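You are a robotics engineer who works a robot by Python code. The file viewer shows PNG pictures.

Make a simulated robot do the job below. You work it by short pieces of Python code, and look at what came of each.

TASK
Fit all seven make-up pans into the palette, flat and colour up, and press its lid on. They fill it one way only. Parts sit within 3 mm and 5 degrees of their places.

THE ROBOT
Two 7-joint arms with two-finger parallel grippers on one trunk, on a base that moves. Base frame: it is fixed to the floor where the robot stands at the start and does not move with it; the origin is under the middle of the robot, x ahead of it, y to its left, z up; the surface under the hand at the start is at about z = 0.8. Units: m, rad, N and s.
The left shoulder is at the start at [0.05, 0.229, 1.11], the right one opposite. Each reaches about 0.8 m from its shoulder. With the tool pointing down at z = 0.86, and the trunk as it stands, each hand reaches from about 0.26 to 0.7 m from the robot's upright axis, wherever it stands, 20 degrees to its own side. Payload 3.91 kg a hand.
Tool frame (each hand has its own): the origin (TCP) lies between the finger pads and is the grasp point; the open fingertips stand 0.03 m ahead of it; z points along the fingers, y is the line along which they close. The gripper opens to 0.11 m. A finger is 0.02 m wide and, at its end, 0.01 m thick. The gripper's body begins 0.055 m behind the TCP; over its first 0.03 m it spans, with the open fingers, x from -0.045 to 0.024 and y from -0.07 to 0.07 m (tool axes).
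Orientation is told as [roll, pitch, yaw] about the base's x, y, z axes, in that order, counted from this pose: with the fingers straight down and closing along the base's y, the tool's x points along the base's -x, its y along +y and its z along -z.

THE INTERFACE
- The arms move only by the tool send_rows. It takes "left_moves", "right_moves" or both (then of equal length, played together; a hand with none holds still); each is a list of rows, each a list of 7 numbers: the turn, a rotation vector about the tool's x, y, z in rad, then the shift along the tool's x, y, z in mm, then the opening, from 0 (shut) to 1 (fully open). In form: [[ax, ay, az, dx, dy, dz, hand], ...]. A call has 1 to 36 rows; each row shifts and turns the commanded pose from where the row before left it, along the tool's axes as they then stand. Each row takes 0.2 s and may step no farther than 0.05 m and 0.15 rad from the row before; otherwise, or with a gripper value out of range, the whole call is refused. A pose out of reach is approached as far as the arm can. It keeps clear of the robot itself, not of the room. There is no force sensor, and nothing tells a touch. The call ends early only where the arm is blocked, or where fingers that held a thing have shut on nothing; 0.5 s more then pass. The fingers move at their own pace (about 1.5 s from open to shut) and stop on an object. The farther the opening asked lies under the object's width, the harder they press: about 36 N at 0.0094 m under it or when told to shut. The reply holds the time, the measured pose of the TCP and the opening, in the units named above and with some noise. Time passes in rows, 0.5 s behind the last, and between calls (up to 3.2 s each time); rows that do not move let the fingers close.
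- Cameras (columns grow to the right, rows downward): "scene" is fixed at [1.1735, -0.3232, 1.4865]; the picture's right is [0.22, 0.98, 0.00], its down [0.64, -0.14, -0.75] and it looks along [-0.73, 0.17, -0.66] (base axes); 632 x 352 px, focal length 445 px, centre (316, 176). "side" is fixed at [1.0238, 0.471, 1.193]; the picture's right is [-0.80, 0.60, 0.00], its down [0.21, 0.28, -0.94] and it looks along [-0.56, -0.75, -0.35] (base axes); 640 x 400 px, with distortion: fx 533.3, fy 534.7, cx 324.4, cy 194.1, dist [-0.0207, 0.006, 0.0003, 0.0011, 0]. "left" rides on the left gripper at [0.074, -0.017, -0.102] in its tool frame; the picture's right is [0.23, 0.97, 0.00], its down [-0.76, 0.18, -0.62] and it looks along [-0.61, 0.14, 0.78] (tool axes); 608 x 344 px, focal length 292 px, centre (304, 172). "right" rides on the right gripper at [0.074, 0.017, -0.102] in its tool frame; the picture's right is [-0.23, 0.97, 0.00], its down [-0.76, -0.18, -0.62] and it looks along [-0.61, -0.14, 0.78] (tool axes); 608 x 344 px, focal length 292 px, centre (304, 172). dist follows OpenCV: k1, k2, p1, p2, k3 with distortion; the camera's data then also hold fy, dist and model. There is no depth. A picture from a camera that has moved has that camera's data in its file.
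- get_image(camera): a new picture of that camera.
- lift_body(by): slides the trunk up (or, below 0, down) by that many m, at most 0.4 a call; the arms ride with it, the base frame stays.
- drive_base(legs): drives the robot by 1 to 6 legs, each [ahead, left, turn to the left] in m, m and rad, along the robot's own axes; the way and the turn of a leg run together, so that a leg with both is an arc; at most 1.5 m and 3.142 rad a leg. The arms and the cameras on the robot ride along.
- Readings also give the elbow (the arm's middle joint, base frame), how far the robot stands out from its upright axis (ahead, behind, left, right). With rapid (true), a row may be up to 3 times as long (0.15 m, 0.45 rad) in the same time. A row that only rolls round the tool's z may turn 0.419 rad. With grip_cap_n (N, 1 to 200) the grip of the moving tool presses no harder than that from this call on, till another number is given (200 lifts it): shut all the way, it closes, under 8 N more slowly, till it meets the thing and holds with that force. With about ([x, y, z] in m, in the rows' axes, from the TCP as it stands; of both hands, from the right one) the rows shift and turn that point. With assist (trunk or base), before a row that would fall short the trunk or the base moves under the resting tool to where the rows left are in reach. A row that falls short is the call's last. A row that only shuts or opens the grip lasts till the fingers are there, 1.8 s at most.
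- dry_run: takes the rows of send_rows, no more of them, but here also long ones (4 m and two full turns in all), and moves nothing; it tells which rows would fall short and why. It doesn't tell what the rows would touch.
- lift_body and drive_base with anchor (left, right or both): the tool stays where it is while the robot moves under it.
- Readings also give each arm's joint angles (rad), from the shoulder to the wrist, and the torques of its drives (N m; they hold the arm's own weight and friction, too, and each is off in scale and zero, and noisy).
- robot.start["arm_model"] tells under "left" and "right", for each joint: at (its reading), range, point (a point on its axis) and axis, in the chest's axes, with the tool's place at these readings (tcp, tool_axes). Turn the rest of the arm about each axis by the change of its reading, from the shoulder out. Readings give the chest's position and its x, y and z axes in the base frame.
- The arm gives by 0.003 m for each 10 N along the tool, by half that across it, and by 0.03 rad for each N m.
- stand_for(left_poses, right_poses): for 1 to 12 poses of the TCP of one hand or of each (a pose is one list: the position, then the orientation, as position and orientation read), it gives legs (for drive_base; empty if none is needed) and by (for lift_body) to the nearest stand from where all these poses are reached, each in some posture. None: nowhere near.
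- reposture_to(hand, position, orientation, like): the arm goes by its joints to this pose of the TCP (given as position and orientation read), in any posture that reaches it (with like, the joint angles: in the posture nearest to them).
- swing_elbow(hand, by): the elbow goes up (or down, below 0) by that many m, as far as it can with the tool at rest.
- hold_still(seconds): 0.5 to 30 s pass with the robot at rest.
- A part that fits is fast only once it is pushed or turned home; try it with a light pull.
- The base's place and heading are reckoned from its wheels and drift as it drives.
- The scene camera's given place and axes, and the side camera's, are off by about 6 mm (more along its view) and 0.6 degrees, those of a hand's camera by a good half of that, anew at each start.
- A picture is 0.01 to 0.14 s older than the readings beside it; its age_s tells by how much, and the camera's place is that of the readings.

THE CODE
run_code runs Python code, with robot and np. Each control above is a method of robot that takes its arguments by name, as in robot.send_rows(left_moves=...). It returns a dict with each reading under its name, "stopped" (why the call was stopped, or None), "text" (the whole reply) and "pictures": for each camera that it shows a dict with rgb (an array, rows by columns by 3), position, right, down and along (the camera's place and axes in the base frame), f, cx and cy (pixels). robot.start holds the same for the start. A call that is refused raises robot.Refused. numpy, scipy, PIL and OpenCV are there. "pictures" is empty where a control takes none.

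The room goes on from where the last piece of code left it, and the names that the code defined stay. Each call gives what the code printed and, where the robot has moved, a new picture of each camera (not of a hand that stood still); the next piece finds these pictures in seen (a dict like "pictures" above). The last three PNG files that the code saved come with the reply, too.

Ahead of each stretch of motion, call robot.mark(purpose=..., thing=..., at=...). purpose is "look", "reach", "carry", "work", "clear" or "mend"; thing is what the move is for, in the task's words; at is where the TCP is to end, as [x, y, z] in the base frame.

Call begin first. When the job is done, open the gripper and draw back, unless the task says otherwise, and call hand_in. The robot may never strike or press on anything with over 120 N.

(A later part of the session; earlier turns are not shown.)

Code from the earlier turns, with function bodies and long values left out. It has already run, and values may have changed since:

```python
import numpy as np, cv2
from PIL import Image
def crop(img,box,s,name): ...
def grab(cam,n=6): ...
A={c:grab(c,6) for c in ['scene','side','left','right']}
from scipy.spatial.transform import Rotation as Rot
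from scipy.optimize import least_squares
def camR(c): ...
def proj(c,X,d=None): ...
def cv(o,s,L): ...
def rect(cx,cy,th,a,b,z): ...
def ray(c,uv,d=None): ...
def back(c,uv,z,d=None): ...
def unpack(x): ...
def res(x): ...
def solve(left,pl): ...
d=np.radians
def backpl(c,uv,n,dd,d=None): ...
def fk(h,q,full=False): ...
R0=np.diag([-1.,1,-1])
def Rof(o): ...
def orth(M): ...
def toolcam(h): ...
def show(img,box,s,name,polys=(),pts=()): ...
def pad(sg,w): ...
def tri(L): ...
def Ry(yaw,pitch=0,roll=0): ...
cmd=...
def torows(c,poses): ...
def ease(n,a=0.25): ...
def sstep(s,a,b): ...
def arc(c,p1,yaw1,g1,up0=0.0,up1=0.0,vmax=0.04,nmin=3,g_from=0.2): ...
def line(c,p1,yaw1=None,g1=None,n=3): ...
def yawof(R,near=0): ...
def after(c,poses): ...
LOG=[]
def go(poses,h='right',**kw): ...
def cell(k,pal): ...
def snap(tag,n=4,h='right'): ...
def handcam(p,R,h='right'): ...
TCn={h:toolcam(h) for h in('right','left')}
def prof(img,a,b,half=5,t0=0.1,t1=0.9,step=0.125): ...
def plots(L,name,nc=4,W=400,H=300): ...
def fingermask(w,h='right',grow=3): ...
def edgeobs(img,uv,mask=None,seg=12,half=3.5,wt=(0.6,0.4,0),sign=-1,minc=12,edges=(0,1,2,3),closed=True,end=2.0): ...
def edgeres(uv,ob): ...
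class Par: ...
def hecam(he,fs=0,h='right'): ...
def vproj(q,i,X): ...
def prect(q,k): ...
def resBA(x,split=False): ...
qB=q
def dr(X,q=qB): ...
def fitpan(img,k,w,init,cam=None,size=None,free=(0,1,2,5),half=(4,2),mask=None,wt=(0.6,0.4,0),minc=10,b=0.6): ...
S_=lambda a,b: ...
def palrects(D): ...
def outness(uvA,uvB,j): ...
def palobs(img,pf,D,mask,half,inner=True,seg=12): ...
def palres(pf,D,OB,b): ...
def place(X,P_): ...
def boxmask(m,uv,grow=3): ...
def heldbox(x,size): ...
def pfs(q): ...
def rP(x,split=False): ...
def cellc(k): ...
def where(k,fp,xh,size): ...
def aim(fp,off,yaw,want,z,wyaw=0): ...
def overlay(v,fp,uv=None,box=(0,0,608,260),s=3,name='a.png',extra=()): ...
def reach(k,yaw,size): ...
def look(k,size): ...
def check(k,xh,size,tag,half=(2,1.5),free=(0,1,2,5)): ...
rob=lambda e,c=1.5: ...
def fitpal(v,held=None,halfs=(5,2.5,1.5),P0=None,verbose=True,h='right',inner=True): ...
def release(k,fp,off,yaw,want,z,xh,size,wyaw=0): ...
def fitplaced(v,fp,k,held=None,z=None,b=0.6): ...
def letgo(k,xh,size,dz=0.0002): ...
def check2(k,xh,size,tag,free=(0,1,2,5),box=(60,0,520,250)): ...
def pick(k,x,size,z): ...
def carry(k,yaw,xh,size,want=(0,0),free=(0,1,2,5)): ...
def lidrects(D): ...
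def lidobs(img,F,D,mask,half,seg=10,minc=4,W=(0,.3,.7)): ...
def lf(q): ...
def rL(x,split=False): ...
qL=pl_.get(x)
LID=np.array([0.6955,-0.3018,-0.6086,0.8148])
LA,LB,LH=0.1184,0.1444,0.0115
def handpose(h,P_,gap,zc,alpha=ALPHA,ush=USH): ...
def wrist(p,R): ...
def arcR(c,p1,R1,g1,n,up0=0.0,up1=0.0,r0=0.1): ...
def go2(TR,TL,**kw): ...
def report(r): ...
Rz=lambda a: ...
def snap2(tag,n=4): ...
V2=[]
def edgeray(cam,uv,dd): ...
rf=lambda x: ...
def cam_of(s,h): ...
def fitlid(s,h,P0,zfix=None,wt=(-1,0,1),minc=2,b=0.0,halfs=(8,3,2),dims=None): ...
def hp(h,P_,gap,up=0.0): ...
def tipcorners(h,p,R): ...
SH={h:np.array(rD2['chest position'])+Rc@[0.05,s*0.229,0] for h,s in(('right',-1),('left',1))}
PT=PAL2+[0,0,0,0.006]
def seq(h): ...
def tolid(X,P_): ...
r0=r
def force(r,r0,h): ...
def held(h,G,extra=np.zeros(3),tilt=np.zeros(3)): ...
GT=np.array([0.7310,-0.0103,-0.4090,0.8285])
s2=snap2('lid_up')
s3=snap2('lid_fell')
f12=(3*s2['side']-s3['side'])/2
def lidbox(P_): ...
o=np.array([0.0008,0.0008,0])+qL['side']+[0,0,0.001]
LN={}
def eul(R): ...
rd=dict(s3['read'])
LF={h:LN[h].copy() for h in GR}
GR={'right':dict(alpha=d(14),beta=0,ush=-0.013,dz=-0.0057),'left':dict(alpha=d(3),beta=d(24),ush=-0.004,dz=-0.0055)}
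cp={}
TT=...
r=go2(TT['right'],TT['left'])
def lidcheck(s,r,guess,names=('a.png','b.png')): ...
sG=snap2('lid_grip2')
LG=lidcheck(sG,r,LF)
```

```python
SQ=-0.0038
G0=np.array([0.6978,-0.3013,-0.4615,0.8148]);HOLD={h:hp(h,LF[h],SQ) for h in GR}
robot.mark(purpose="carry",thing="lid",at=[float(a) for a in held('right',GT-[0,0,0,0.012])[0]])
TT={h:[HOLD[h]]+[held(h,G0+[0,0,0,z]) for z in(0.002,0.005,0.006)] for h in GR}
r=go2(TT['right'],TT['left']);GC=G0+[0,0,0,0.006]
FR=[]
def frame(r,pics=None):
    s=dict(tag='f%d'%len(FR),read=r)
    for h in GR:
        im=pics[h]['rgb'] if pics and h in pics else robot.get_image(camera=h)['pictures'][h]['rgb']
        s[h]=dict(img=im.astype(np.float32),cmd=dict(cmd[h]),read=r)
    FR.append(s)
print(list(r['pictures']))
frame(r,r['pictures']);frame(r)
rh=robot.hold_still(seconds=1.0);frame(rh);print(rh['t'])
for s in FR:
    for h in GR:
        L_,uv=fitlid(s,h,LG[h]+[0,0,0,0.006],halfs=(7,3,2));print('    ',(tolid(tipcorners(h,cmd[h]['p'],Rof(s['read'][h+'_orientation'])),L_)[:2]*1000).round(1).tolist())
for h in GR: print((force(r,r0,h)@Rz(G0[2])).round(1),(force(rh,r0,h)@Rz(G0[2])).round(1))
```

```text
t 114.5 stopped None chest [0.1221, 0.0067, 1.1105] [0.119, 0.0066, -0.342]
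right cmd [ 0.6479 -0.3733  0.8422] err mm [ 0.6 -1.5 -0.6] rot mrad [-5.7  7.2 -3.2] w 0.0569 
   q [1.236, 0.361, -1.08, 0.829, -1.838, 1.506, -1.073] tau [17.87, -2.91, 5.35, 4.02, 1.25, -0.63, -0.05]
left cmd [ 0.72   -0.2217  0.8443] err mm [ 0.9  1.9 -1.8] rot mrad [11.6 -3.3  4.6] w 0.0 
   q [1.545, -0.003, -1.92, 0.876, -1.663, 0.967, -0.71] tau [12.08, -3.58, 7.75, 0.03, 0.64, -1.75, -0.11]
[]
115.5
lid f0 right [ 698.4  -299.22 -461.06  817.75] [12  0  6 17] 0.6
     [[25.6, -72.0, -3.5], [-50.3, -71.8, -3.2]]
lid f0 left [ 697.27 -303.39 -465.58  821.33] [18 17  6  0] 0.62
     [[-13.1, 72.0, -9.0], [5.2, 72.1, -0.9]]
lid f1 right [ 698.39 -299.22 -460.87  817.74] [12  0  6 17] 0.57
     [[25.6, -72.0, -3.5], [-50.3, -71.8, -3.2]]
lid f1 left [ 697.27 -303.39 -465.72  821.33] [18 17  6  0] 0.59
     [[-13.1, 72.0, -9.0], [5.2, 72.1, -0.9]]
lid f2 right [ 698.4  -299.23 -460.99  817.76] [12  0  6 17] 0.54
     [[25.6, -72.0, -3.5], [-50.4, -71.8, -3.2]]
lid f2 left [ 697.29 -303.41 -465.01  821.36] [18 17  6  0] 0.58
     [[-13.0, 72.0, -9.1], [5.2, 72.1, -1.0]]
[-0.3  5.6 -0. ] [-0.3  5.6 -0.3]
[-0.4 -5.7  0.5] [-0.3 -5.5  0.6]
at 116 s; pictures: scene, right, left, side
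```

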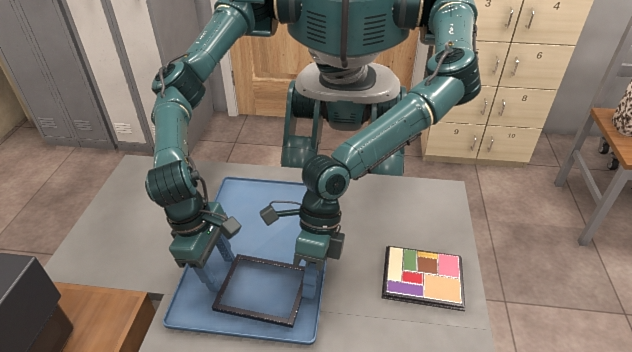

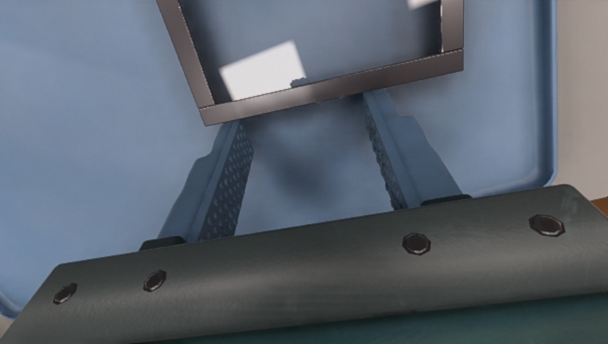

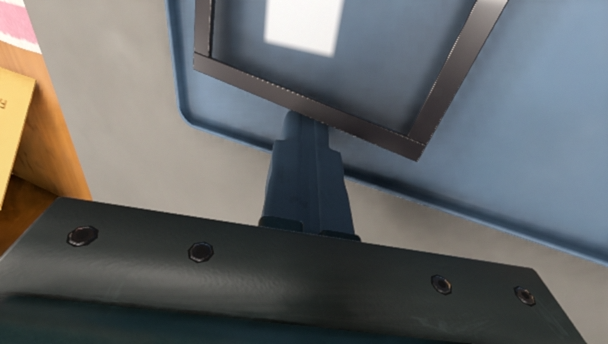

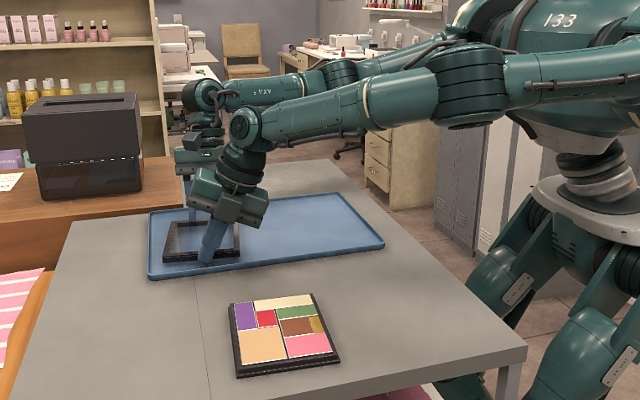

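```python
import inspect
s=snap2('hold2')
Image.fromarray(np.clip(s['scene'],0,255).astype(np.uint8)).resize((1264,704),Image.BICUBIC).save('a.png')
Image.fromarray(np.clip(s['side'],0,255).astype(np.uint8)).resize((1280,800),Image.BICUBIC).save('b.png')
im=np.concatenate([s['right']['img'],s['left']['img']],0)
Image.fromarray(np.clip(255*(im/255)**0.75,0,255).astype(np.uint8)).resize((1216,1376),Image.BICUBIC).save('c.png')
print(LOG[-1][2]['text'])
```

```text
t: 114.5
left_position: [0.7209, -0.2198, 0.8425]
left_orientation: [-0.417, 0.036, 1.096]
left_gripper_width: 0.0
left_joint angles: [1.545, -0.003, -1.92, 0.876, -1.663, 0.967, -0.71]
left_joint torques: [12.08, -3.58, 7.75, 0.03, 0.64, -1.75, -0.11]
left_elbow: [0.5314, 0.0812, 1.0937]
right_position: [0.6485, -0.3748, 0.8416]
right_orientation: [-0.004, 0.236, -2.035]
right_gripper_width: 0.0569
right_joint angles: [1.236, 0.361, -1.08, 0.829, -1.838, 1.506, -1.073]
right_joint torques: [17.87, -2.91, 5.35, 4.02, 1.25, -0.63, -0.05]
right_elbow: [0.3294, -0.4091, 1.0214]
left joints allow a turn about the tool's z of: [2.269, -3.665]
right joints allow a turn about the tool's z of: [4.189, -1.92]
trunk travel left (down, up): [-0.33, 0.173]
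robot x, y, heading: [0.119, 0.0066, -0.342]
stands out: [0.68, 0.295, 0.295, 0.393]
chest position: [0.1221, 0.0067, 1.1105]
chest axes: [[0.9419, -0.3358, 0.0], [0.3358, 0.9419, 0.0], [0.0, 0.0, 1.0]]
at 116 s; pictures: a.png, b.png, c.png
```

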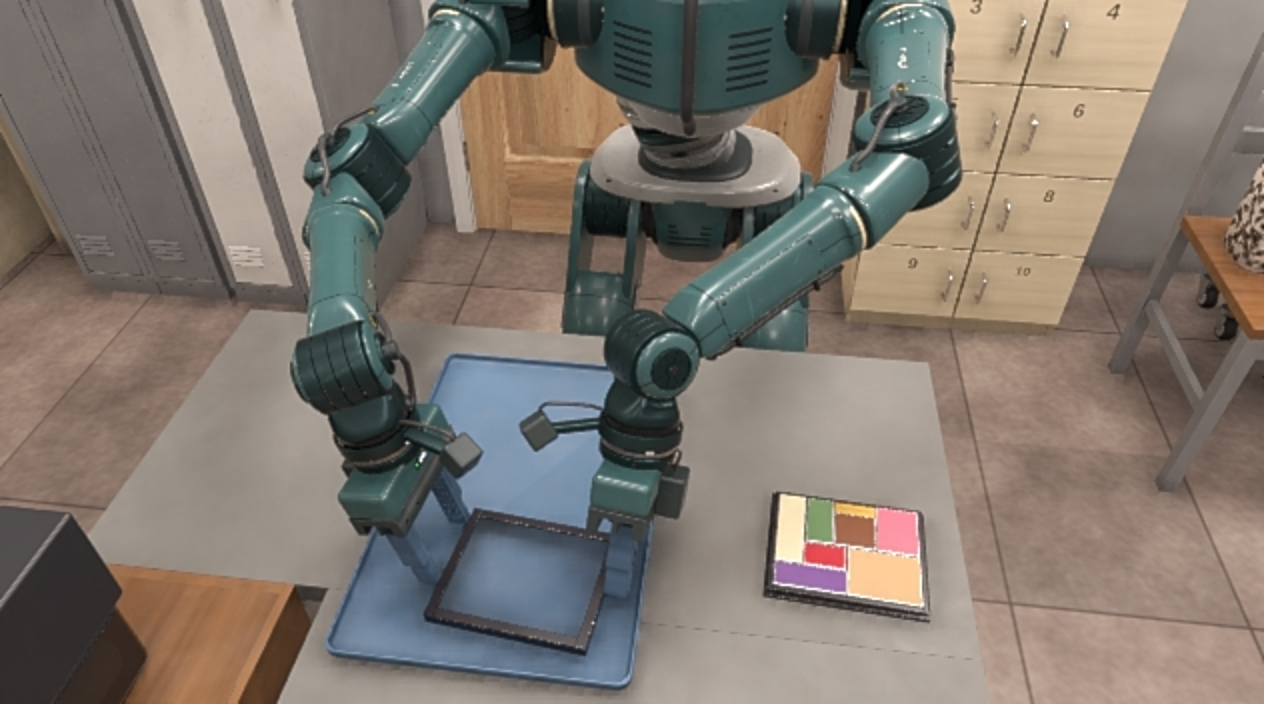

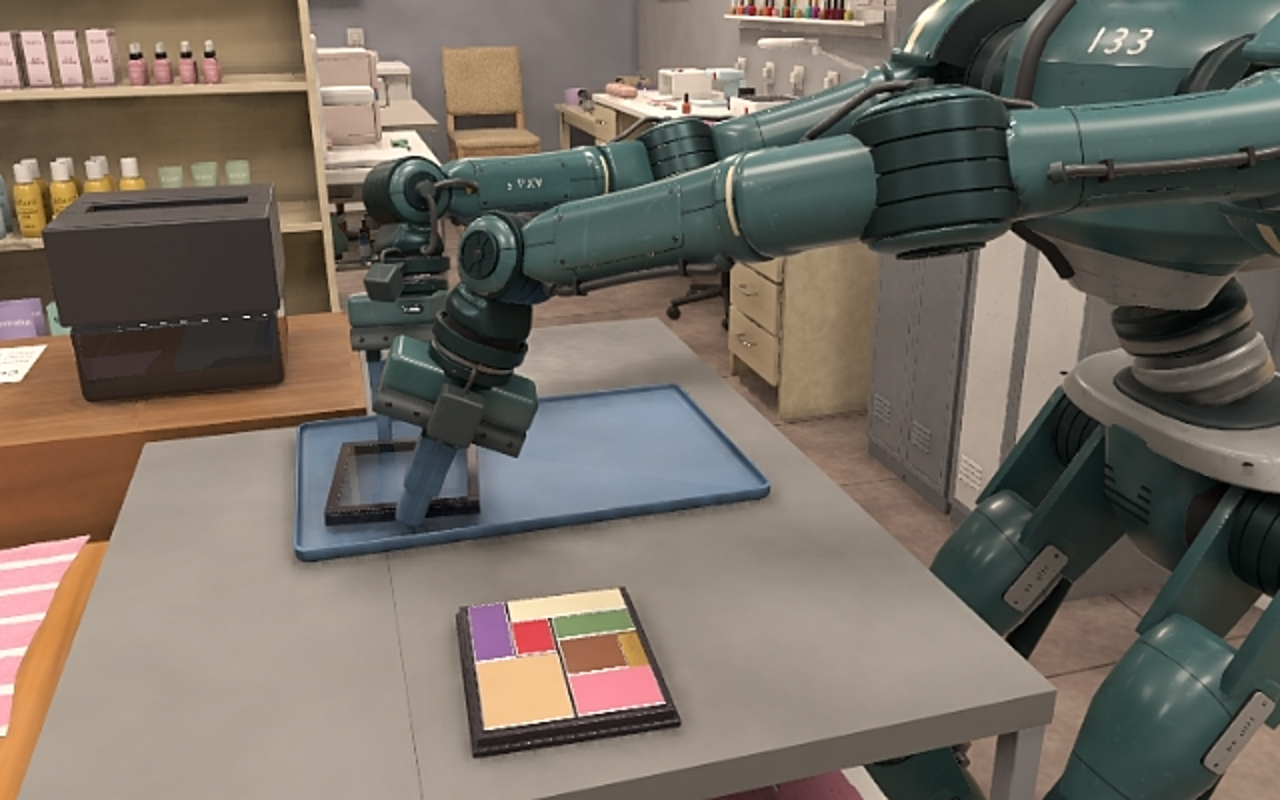

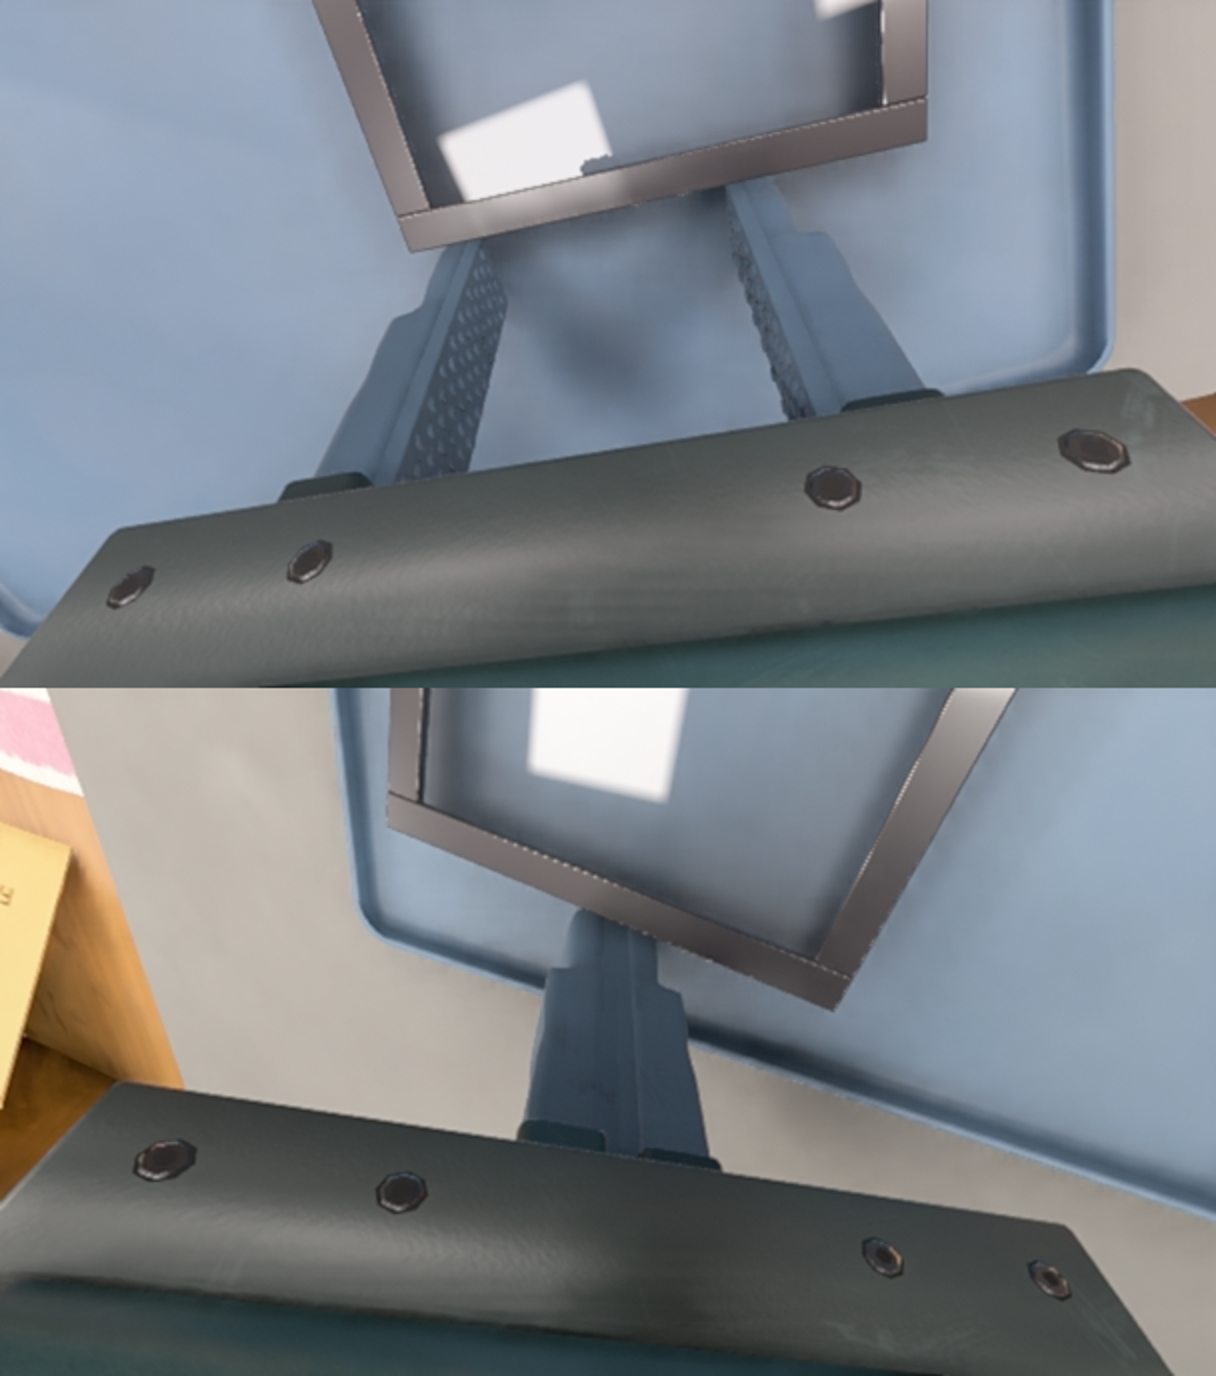

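```python
print([(s['tag'],s['read']['t'] if 't' in s['read'] else None) for s in V2])
print([(s['tag'],s['read'].get('t')) for s in FR])
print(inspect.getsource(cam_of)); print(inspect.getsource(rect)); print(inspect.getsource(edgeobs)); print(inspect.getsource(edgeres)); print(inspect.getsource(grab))
for L in LOG[-10:]:
    r=L[2]
    print(L[0],r.get('t'),[ (h,(np.array(L[1][h]['p'])*1000).round(1).tolist(),(np.array(r[h+'_position'])*1000).round(1).tolist()) for h in ('right','left')] if L[0]=='both' else '')
print(GR,LF,LG)
```

```text
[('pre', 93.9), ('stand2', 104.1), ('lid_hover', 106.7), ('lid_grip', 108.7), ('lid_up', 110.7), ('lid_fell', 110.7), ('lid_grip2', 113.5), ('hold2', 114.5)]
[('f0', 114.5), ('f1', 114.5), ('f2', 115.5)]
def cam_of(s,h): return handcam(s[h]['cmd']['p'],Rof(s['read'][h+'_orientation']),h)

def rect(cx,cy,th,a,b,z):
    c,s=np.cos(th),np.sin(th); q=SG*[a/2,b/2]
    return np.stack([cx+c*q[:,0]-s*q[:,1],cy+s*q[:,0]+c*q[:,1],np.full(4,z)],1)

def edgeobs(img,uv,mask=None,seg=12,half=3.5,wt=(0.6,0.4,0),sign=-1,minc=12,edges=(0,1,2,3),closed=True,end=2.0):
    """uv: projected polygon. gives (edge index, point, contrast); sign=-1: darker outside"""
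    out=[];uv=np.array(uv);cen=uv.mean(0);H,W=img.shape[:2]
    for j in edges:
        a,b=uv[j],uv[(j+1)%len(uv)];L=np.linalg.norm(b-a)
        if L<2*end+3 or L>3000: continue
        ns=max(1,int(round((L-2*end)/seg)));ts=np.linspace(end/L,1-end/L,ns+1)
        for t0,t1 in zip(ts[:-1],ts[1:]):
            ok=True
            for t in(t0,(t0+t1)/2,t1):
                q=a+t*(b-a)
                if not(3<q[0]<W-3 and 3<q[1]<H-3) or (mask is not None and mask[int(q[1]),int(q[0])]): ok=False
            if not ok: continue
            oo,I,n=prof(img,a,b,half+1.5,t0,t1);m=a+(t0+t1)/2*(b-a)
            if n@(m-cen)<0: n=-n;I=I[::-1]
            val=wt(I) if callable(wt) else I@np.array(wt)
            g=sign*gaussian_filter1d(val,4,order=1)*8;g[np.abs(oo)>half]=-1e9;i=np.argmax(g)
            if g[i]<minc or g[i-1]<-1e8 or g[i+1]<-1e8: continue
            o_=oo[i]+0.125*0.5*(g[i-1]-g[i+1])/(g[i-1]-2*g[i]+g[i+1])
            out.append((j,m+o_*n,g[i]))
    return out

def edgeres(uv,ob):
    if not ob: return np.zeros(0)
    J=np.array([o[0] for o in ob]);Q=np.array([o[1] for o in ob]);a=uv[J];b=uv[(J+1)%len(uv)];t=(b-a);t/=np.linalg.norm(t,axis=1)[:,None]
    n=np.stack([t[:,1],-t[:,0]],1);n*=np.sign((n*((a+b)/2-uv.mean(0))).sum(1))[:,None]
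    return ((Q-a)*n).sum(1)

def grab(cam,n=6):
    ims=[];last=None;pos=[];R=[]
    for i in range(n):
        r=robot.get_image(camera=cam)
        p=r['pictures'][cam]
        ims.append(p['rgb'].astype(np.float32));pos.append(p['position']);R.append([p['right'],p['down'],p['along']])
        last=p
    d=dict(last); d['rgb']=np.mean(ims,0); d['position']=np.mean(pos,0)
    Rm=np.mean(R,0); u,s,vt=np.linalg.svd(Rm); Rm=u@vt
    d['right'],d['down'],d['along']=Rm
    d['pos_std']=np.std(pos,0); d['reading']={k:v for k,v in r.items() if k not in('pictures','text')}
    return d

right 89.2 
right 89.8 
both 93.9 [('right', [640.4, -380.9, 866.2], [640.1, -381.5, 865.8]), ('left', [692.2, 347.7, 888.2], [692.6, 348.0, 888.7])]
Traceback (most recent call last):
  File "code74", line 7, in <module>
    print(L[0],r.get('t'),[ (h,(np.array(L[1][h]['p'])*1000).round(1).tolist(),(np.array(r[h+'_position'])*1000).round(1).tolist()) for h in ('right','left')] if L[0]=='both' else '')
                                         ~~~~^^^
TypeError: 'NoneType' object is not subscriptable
at 116 s; pictures: none, as the robot has not moved
```

```python
for L in LOG[-9:]:
    r=L[2]
    try: print(L[0],r.get('t'),[ (h,(np.array(L[1][h]['p'])*1000).round(1).tolist(),(np.array(r[h+'_position'])*1000).round(1).tolist()) for h in ('right','left')])
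    except Exception as e: print(L[0],r.get('t'))
print(GR,LF,LG)
def lid6(x,a=LA,b=LB,z=0.0):
    M=Rz(x[2])@Rot.from_rotvec([x[4],x[5],0]).as_matrix()
    return rect(0,0,0,a,b,z)@M.T+[x[0],x[1],x[3]]
def fitlid6(s,h,P0,wt=(-1,0,1),halfs=(7,3,2),minc=2,tw=0.05):
    c=cam_of(s,h);x=np.r_[P0[:4],0,0] if len(P0)==4 else np.array(P0);m=fingermask(s['read'][h+'_gripper_width'],h)
    P_=lambda x:proj(c,lid6(x))
    for hf in halfs:
        ob=edgeobs(s[h]['img'],P_(x),m,half=hf,wt=wt,sign=1,minc=minc,seg=10,end=3)
        S=least_squares(lambda x:np.r_[rob((edgeres(P_(x),ob))/0.3),(x[3]-P0[3])/0.005,x[4:]/tw],x,x_scale=0.001);x=S.x
    sd=np.sqrt(np.diag(np.linalg.pinv(S.jac.T@S.jac)))
    M=Rz(x[2])@Rot.from_rotvec([x[4],x[5],0]).as_matrix()
    T=(tipcorners(h,s[h]['cmd']['p'],Rof(s['read'][h+'_orientation']))-[x[0],x[1],x[3]])@M
    print(s['tag'],h,(x*1000).round(1),'+-',(sd*1000).round(1)[3:],np.bincount([o[0] for o in ob],minlength=4),np.sqrt(np.mean(S.fun**2)).round(2),(T[:2]*1000).round(1).tolist())
    return x
for h in GR:
    for s_,dz in((V2[-2],0),(FR[0],0.004),(FR[1],0.004),(FR[2],0.004),(V2[-1],0.004)):
        fitlid6(s_,h,np.array(LG[h])+[0,0,0,dz])
```

```text
right 89.8
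both 93.9 [('right', [640.4, -380.9, 866.2], [640.1, -381.5, 865.8]), ('left', [692.2, 347.7, 888.2], [692.6, 348.0, 888.7])]
both 98.3
both 104.1
both 106.7 [('right', [633.2, -366.2, 852.2], [633.8, -365.3, 852.5]), ('left', [739.9, -220.2, 852.3], [740.3, -220.9, 851.2])]
both 108.7 [('right', [636.1, -362.2, 837.0], [635.5, -362.9, 837.6]), ('left', [736.9, -223.6, 838.2], [737.4, -222.8, 837.2])]
both 110.7 [('right', [637.2, -360.6, 856.0], [636.2, -362.7, 856.4]), ('left', [735.7, -225.3, 857.2], [737.4, -222.7, 855.4])]
both 113.5 [('right', [647.5, -374.1, 836.2], [646.2, -375.0, 835.2]), ('left', [720.3, -221.0, 838.3], [720.1, -220.0, 836.2])]
both 114.5 [('right', [647.9, -373.3, 842.2], [648.5, -374.8, 841.6]), ('left', [720.0, -221.7, 844.3], [720.9, -219.8, 842.5])]
{'right': {'alpha': np.float64(0.24434609527920614), 'beta': 0, 'ush': -0.013, 'dz': -0.0057}, 'left': {'alpha': np.float64(0.05235987755982989), 'beta': np.float64(0.4188790204786391), 'ush': -0.004, 'dz': -0.0055}} {'right': array([ 0.69752786, -0.30241452, -0.46006873,  0.8142    ]), 'left': array([ 0.69928479, -0.30072775, -0.45815856,  0.816     ])} {'right': array([ 0.69814353, -0.29980489, -0.46007318,  0.81430892]), 'left': array([ 0.69742914, -0.30288555, -0.46457516,  0.81628306])}
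lid_grip2 right [ 698.7 -300.1 -463.   814.5    3.6   16.1] +- [ 0.4  8.1 18.6] [13  0  6 17] 0.3 [[25.3, -71.9, -5.5], [-50.7, -72.0, -6.5]]
f0 right [ 698.8 -299.5 -464.2  818.9   21.9   10.5] +- [ 0.5  8.6 17.7] [12  0  6 18] 0.32 [[25.4, -71.9, -2.8], [-50.6, -72.0, -3.3]]
f1 right [ 698.7 -299.5 -463.1  818.7   19.1    7. ] +- [ 0.4  8.3 17.7] [13  0  6 18] 0.35 [[25.5, -71.9, -3.0], [-50.5, -71.9, -3.2]]
f2 right [ 698.8 -299.5 -464.1  818.8   19.3   11.5] +- [ 0.5  8.4 17.7] [13  0  6 18] 0.32 [[25.4, -71.9, -2.9], [-50.6, -72.0, -3.4]]
hold2 right [ 698.6 -299.4 -462.8  818.7   18.2    4. ] +- [ 0.4  8.4 18. ] [13  0  6 18] 0.28 [[25.5, -71.9, -3.1], [-50.5, -71.9, -3.1]]
lid_grip2 left [ 697.5 -303.  -463.2  816.5   -1.5    3.8] +- [0.6 9.4 4.4] [17 17  6  0] 0.25 [[-12.9, 72.3, -10.2], [5.3, 72.3, -2.0]]
f0 left [ 697.1 -303.6 -465.3  820.1   25.5    3.4] +- [0.7 9.5 4.6] [18 17  6  0] 0.28 [[-13.0, 72.0, -9.7], [5.3, 72.4, -1.6]]
f1 left [ 697.1 -303.6 -465.3  820.3   23.6    3.8] +- [0.7 9.4 4.6] [18 17  6  0] 0.25 [[-13.0, 72.1, -9.7], [5.3, 72.4, -1.6]]
f2 left [ 697.2 -303.6 -465.   820.2   23.5    2.7] +- [0.7 9.5 4.6] [18 17  6  0] 0.28 [[-13.0, 72.0, -9.7], [5.3, 72.3, -1.5]]
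hold2 left [ 697.2 -303.7 -464.7  820.2   24.5    4. ] +- [0.7 9.4 4.5] [18 17  6  0] 0.26 [[-13.0, 72.1, -9.8], [5.3, 72.4, -1.6]]
at 116 s; pictures: none, as the robot has not moved
```

```python
s0=V2[-2];s1=V2[-1]
sd1=grab('side',10)['rgb'];sc1=grab('scene',10)['rgb']
a=show(s0['side'],(150,205,260,275),8,None);b=show(sd1,(150,205,260,275),8,None);c=show(128+3*(sd1-s0['side']),(150,205,260,275),8,None)
im=Image.new('RGB',(880,1680));im.paste(a,(0,0));im.paste(b,(0,560));im.paste(c,(0,1120));im.save('a.png')
a=show(s0['scene'],(195,240,325,335),7,None);b=show(sc1,(195,240,325,335),7,None);c=show(128+3*(sc1-s0['scene']),(195,240,325,335),7,None)
im=Image.new('RGB',(910,1995));im.paste(a,(0,0));im.paste(b,(0,665));im.paste(c,(0,1330));im.save('b.png')
from scipy.ndimage import map_coordinates,gaussian_filter
def shift_at(i0,i1,u,v,r=5):
    g0=gaussian_filter(i0.mean(2),0.7);g1=gaussian_filter(i1.mean(2),0.7)
    yy,xx=np.mgrid[v-r:v+r+1,u-r:u+r+1]
    f=lambda x:(map_coordinates(g1,[yy+x[1],xx+x[0]],order=3)*x[2]-map_coordinates(g0,[yy,xx],order=3)).ravel()
    return least_squares(f,[0,0,1]).x
X=lid6(np.r_[G0,0,0])-[0.0015,0.0035,0]
for nm,i0,i1 in(('side',s0['side'],sd1),('scene',s0['scene'],sc1)):
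    print(nm,type(qB[nm]),type(A[nm]))
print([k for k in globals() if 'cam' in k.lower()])
```

```text
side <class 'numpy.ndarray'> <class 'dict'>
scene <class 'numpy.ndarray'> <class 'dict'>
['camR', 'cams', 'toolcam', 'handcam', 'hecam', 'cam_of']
at 116 s; pictures: a.png, b.png
```

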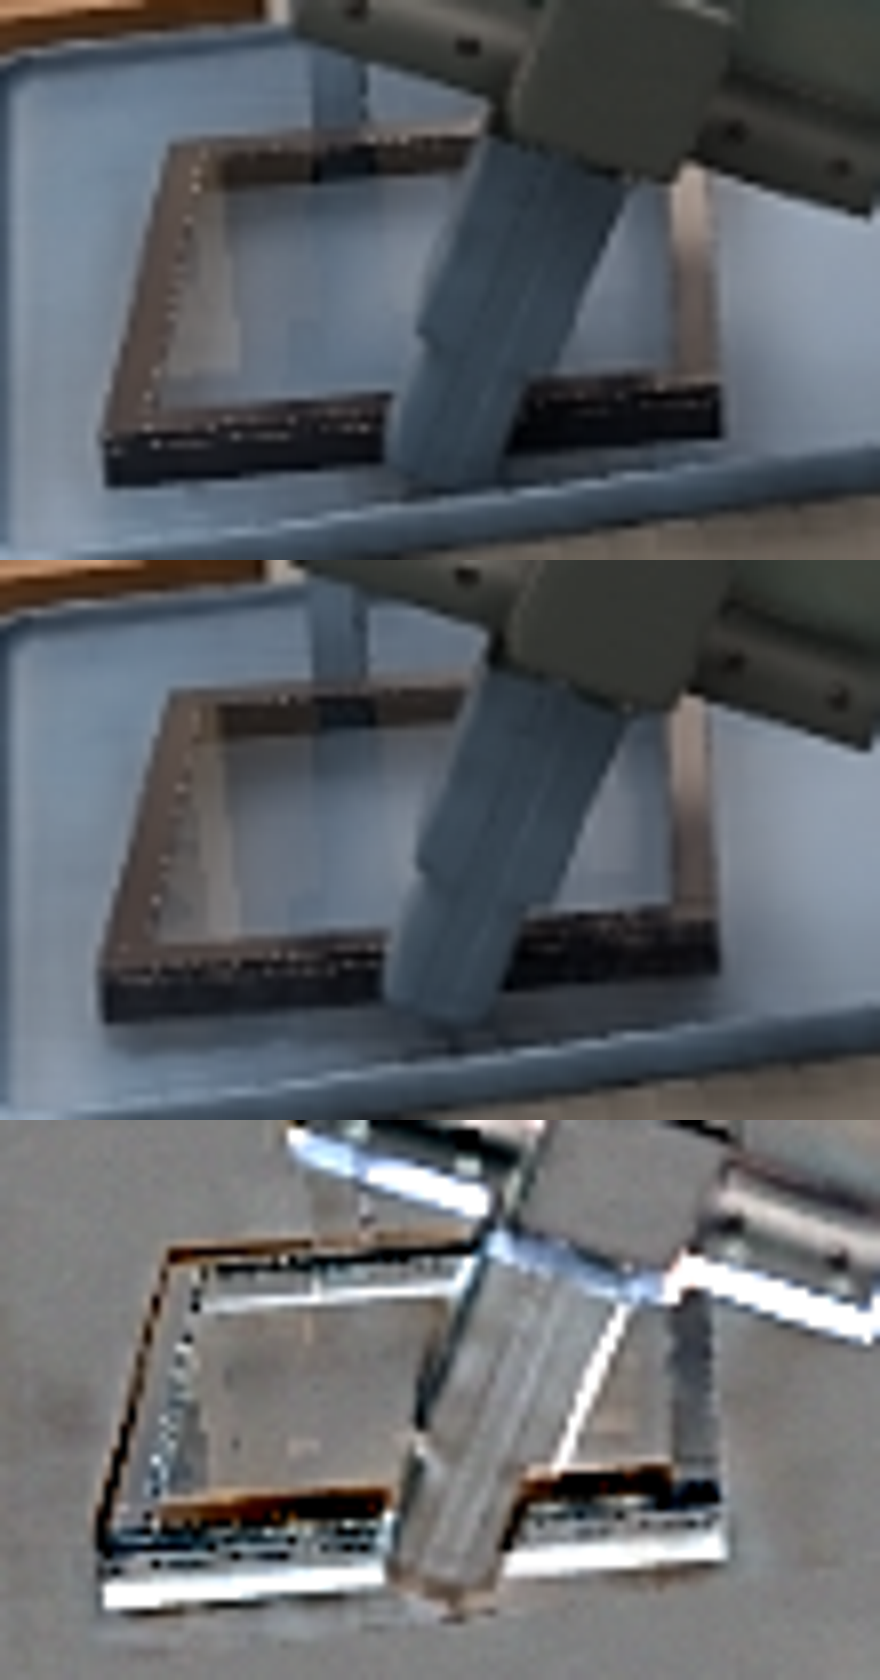

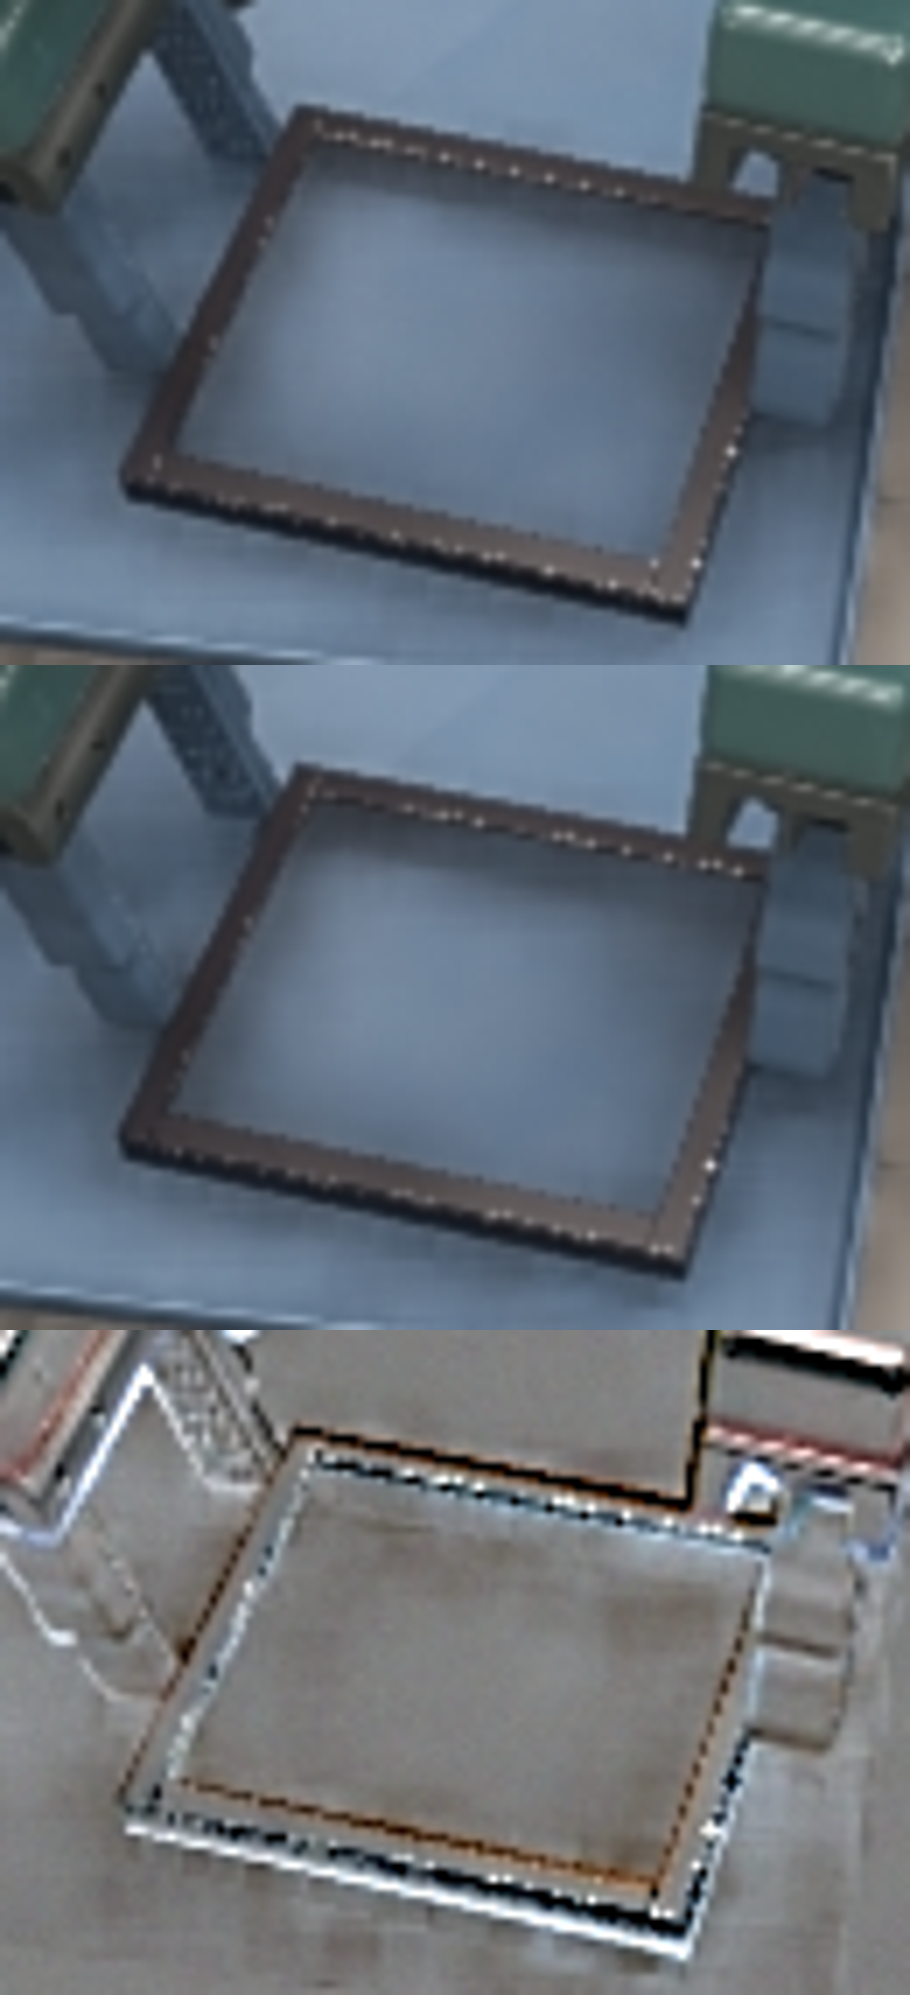

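```python
for s_ in V2[2:]:
    print(s_['tag'],[ (h,np.round(s_['read'][h+'_orientation'],3).tolist(),s_['read'][h+'_gripper_width']) for h in GR],[ (force(s_['read'],r0,h)@Rz(-0.6 if s_['read']['t']<111 else -0.46)).round(1) for h in GR])
ims=[]
for s_ in V2[3:6]:
    ims.append(np.concatenate([s_['right']['img'][:220,120:540],s_['left']['img'][:220,120:540]],1))
im=np.concatenate(ims,0)
Image.fromarray(np.clip(255*(im/255)**0.75,0,255).astype(np.uint8)).resize((1680,1320),Image.BICUBIC).save('a.png')
im=Image.new('RGB',(880,1920))
for i,s_ in enumerate(V2[3:6]): im.paste(show(s_['side'],(150,195,260,275),8,None),(0,640*i))
im.save('b.png')
```

```text
lid_hover [('right', [-0.004, 0.255, -2.176], 0.0601), ('left', [-0.452, 0.078, 0.926], 0.0)] [array([0., 0., 0.]), array([0., 0., 0.])]
lid_grip [('right', [0.002, 0.256, -2.173], 0.0601), ('left', [-0.451, 0.073, 0.929], 0.0)] [array([-0.1,  4. ,  0. ]), array([ 0.1, -4.2, -0.6])]
lid_up [('right', [0.001, 0.252, -2.175], 0.0601), ('left', [-0.453, 0.068, 0.935], 0.0)] [array([-0.3,  6.5, -0.2]), array([-0.4, -7.5,  1.2])]
lid_fell [('right', [-0.003, 0.256, -2.173], 0.0601), ('left', [-0.452, 0.078, 0.928], 0.0)] [array([-0.3,  6.5, -0.2]), array([-0.4, -7.5,  1.2])]
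lid_grip2 [('right', [-0.003, 0.24, -2.033], 0.0569), ('left', [-0.416, 0.038, 1.093], 0.0)] [array([-0.3,  3.7, -0.9]), array([ 0.4, -3.7, -0.6])]
hold2 [('right', [-0.004, 0.236, -2.035], 0.0569), ('left', [-0.417, 0.036, 1.096], 0.0)] [array([-0.3,  5.6, -0. ]), array([-0.4, -5.7,  0.5])]
at 116 s; pictures: a.png, b.png
```

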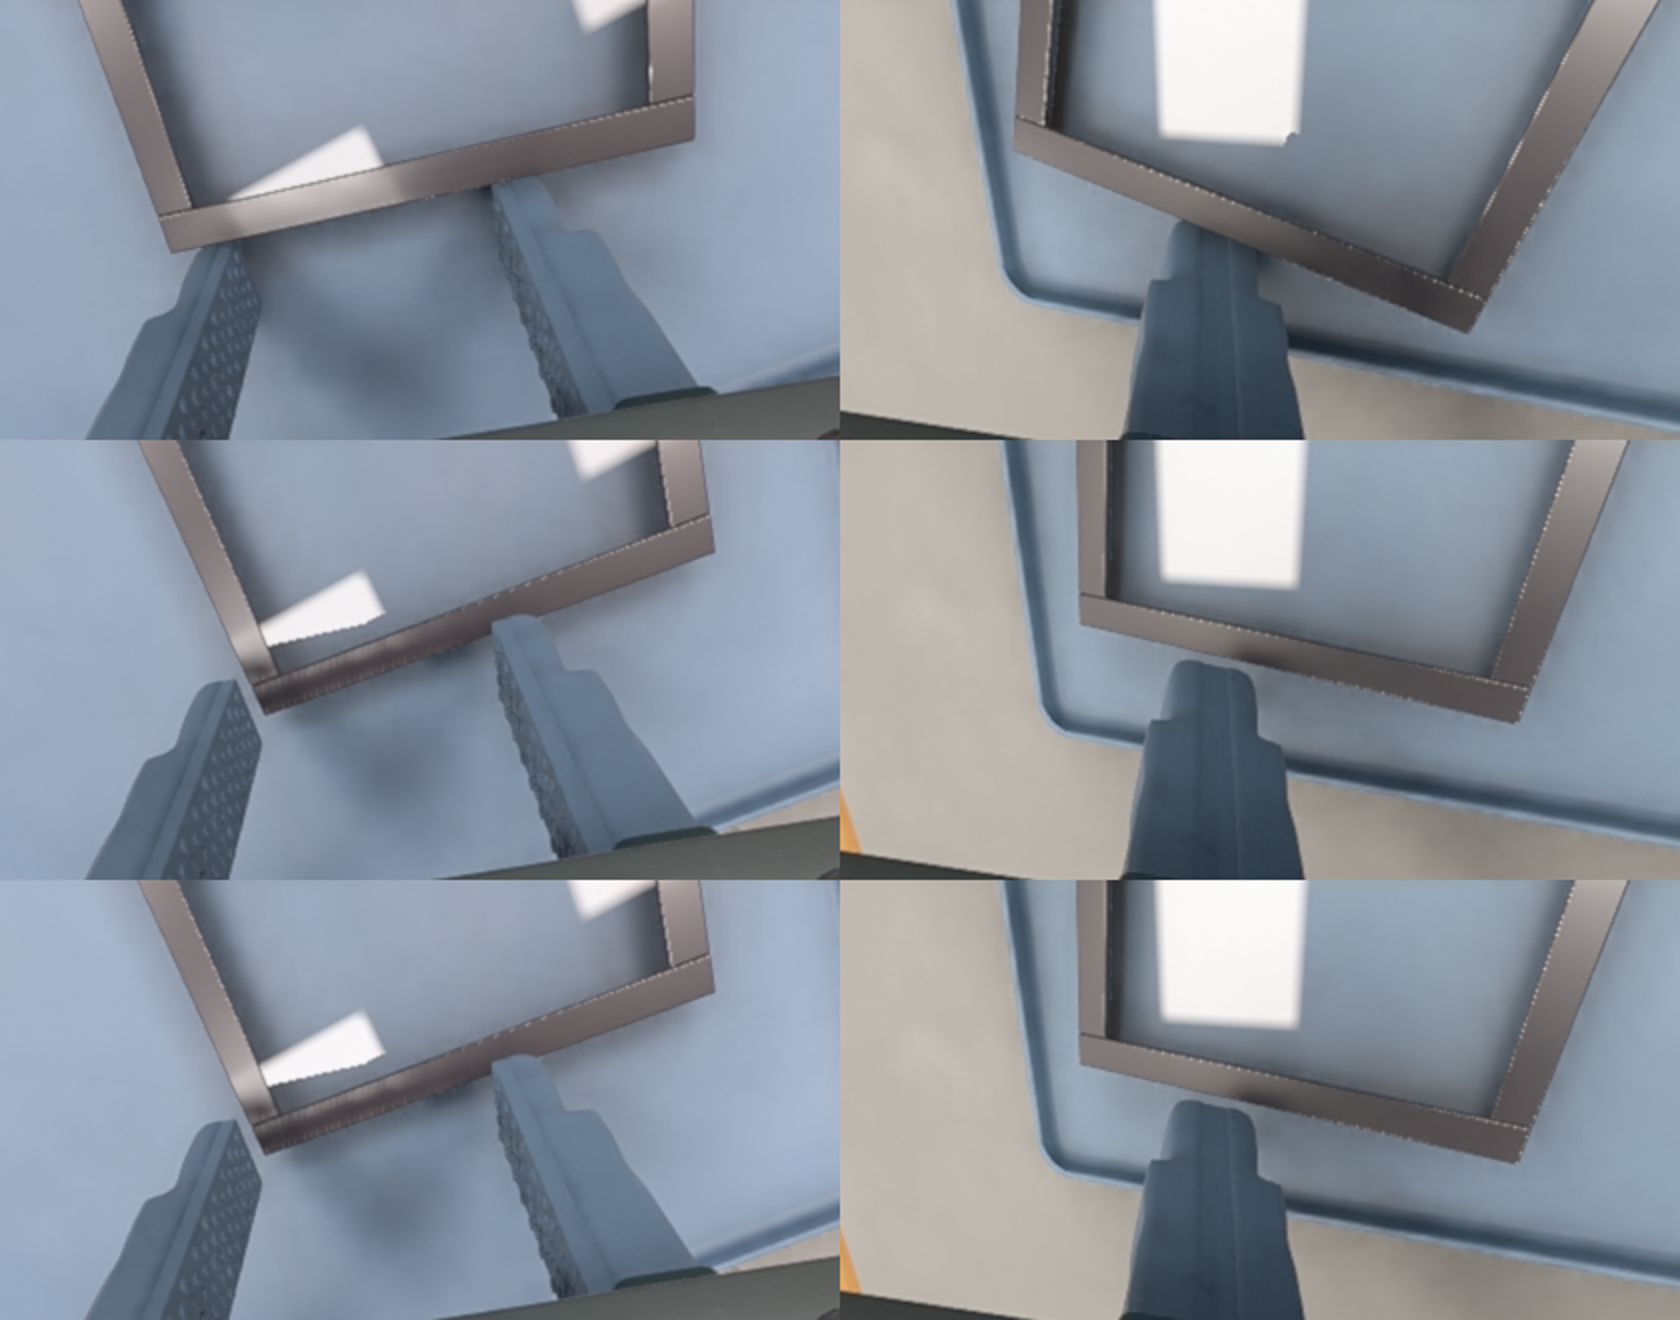

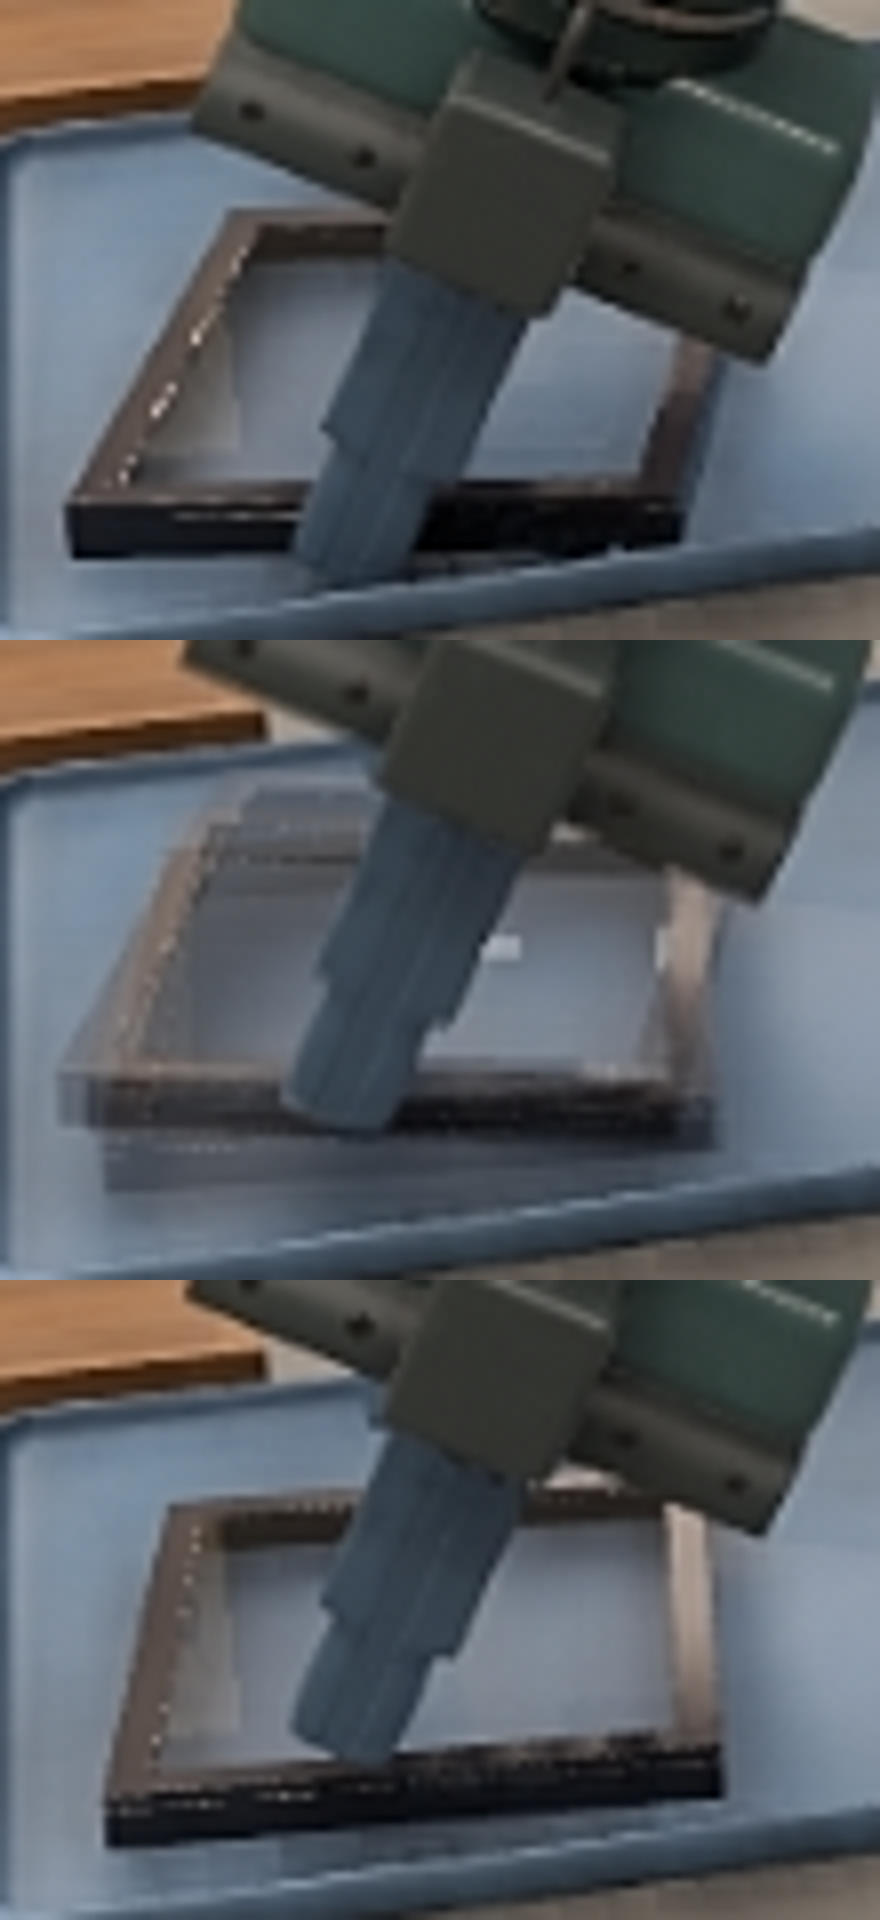

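```python
g_,u_,f_=[V2[i]['side'] for i in (3,4,5)]
im=Image.new('RGB',(1100,2400))
for i,I in enumerate((g_,3*u_-2*f_,(3*u_-f_)/2)): im.paste(show(255*np.clip(I/200,0,1)**0.8,(150,195,260,275),10,None),(0,800*i))
im.save('a.png')
for h in GR: fitlid6(V2[3],h,[0.700,-0.300,-0.61,0.815],halfs=(12,7,3,2))
g_,u_,f_=[V2[i]['scene'] for i in (3,4,5)]
im=Image.new('RGB',(910,1995))
for i,I in enumerate((g_,u_,f_)): im.paste(show(I,(195,240,325,335),7,None),(0,665*i))
im.save('b.png')
```

```text
lid_grip right [ 697.9 -296.2 -603.4  814.3    4.3   -1.1] +- [ 0.5  8.4 20.6] [12  0  6 17] 0.22 [[24.6, -71.9, -4.4], [-51.4, -71.9, -4.5]]
lid_grip left [ 696.7 -298.9 -606.2  816.4    1.     2.1] +- [0.7 9.4 5. ] [18 17  6  0] 0.31 [[-5.8, 72.2, -9.8], [12.1, 72.2, -1.0]]
at 116 s; pictures: b.png
```

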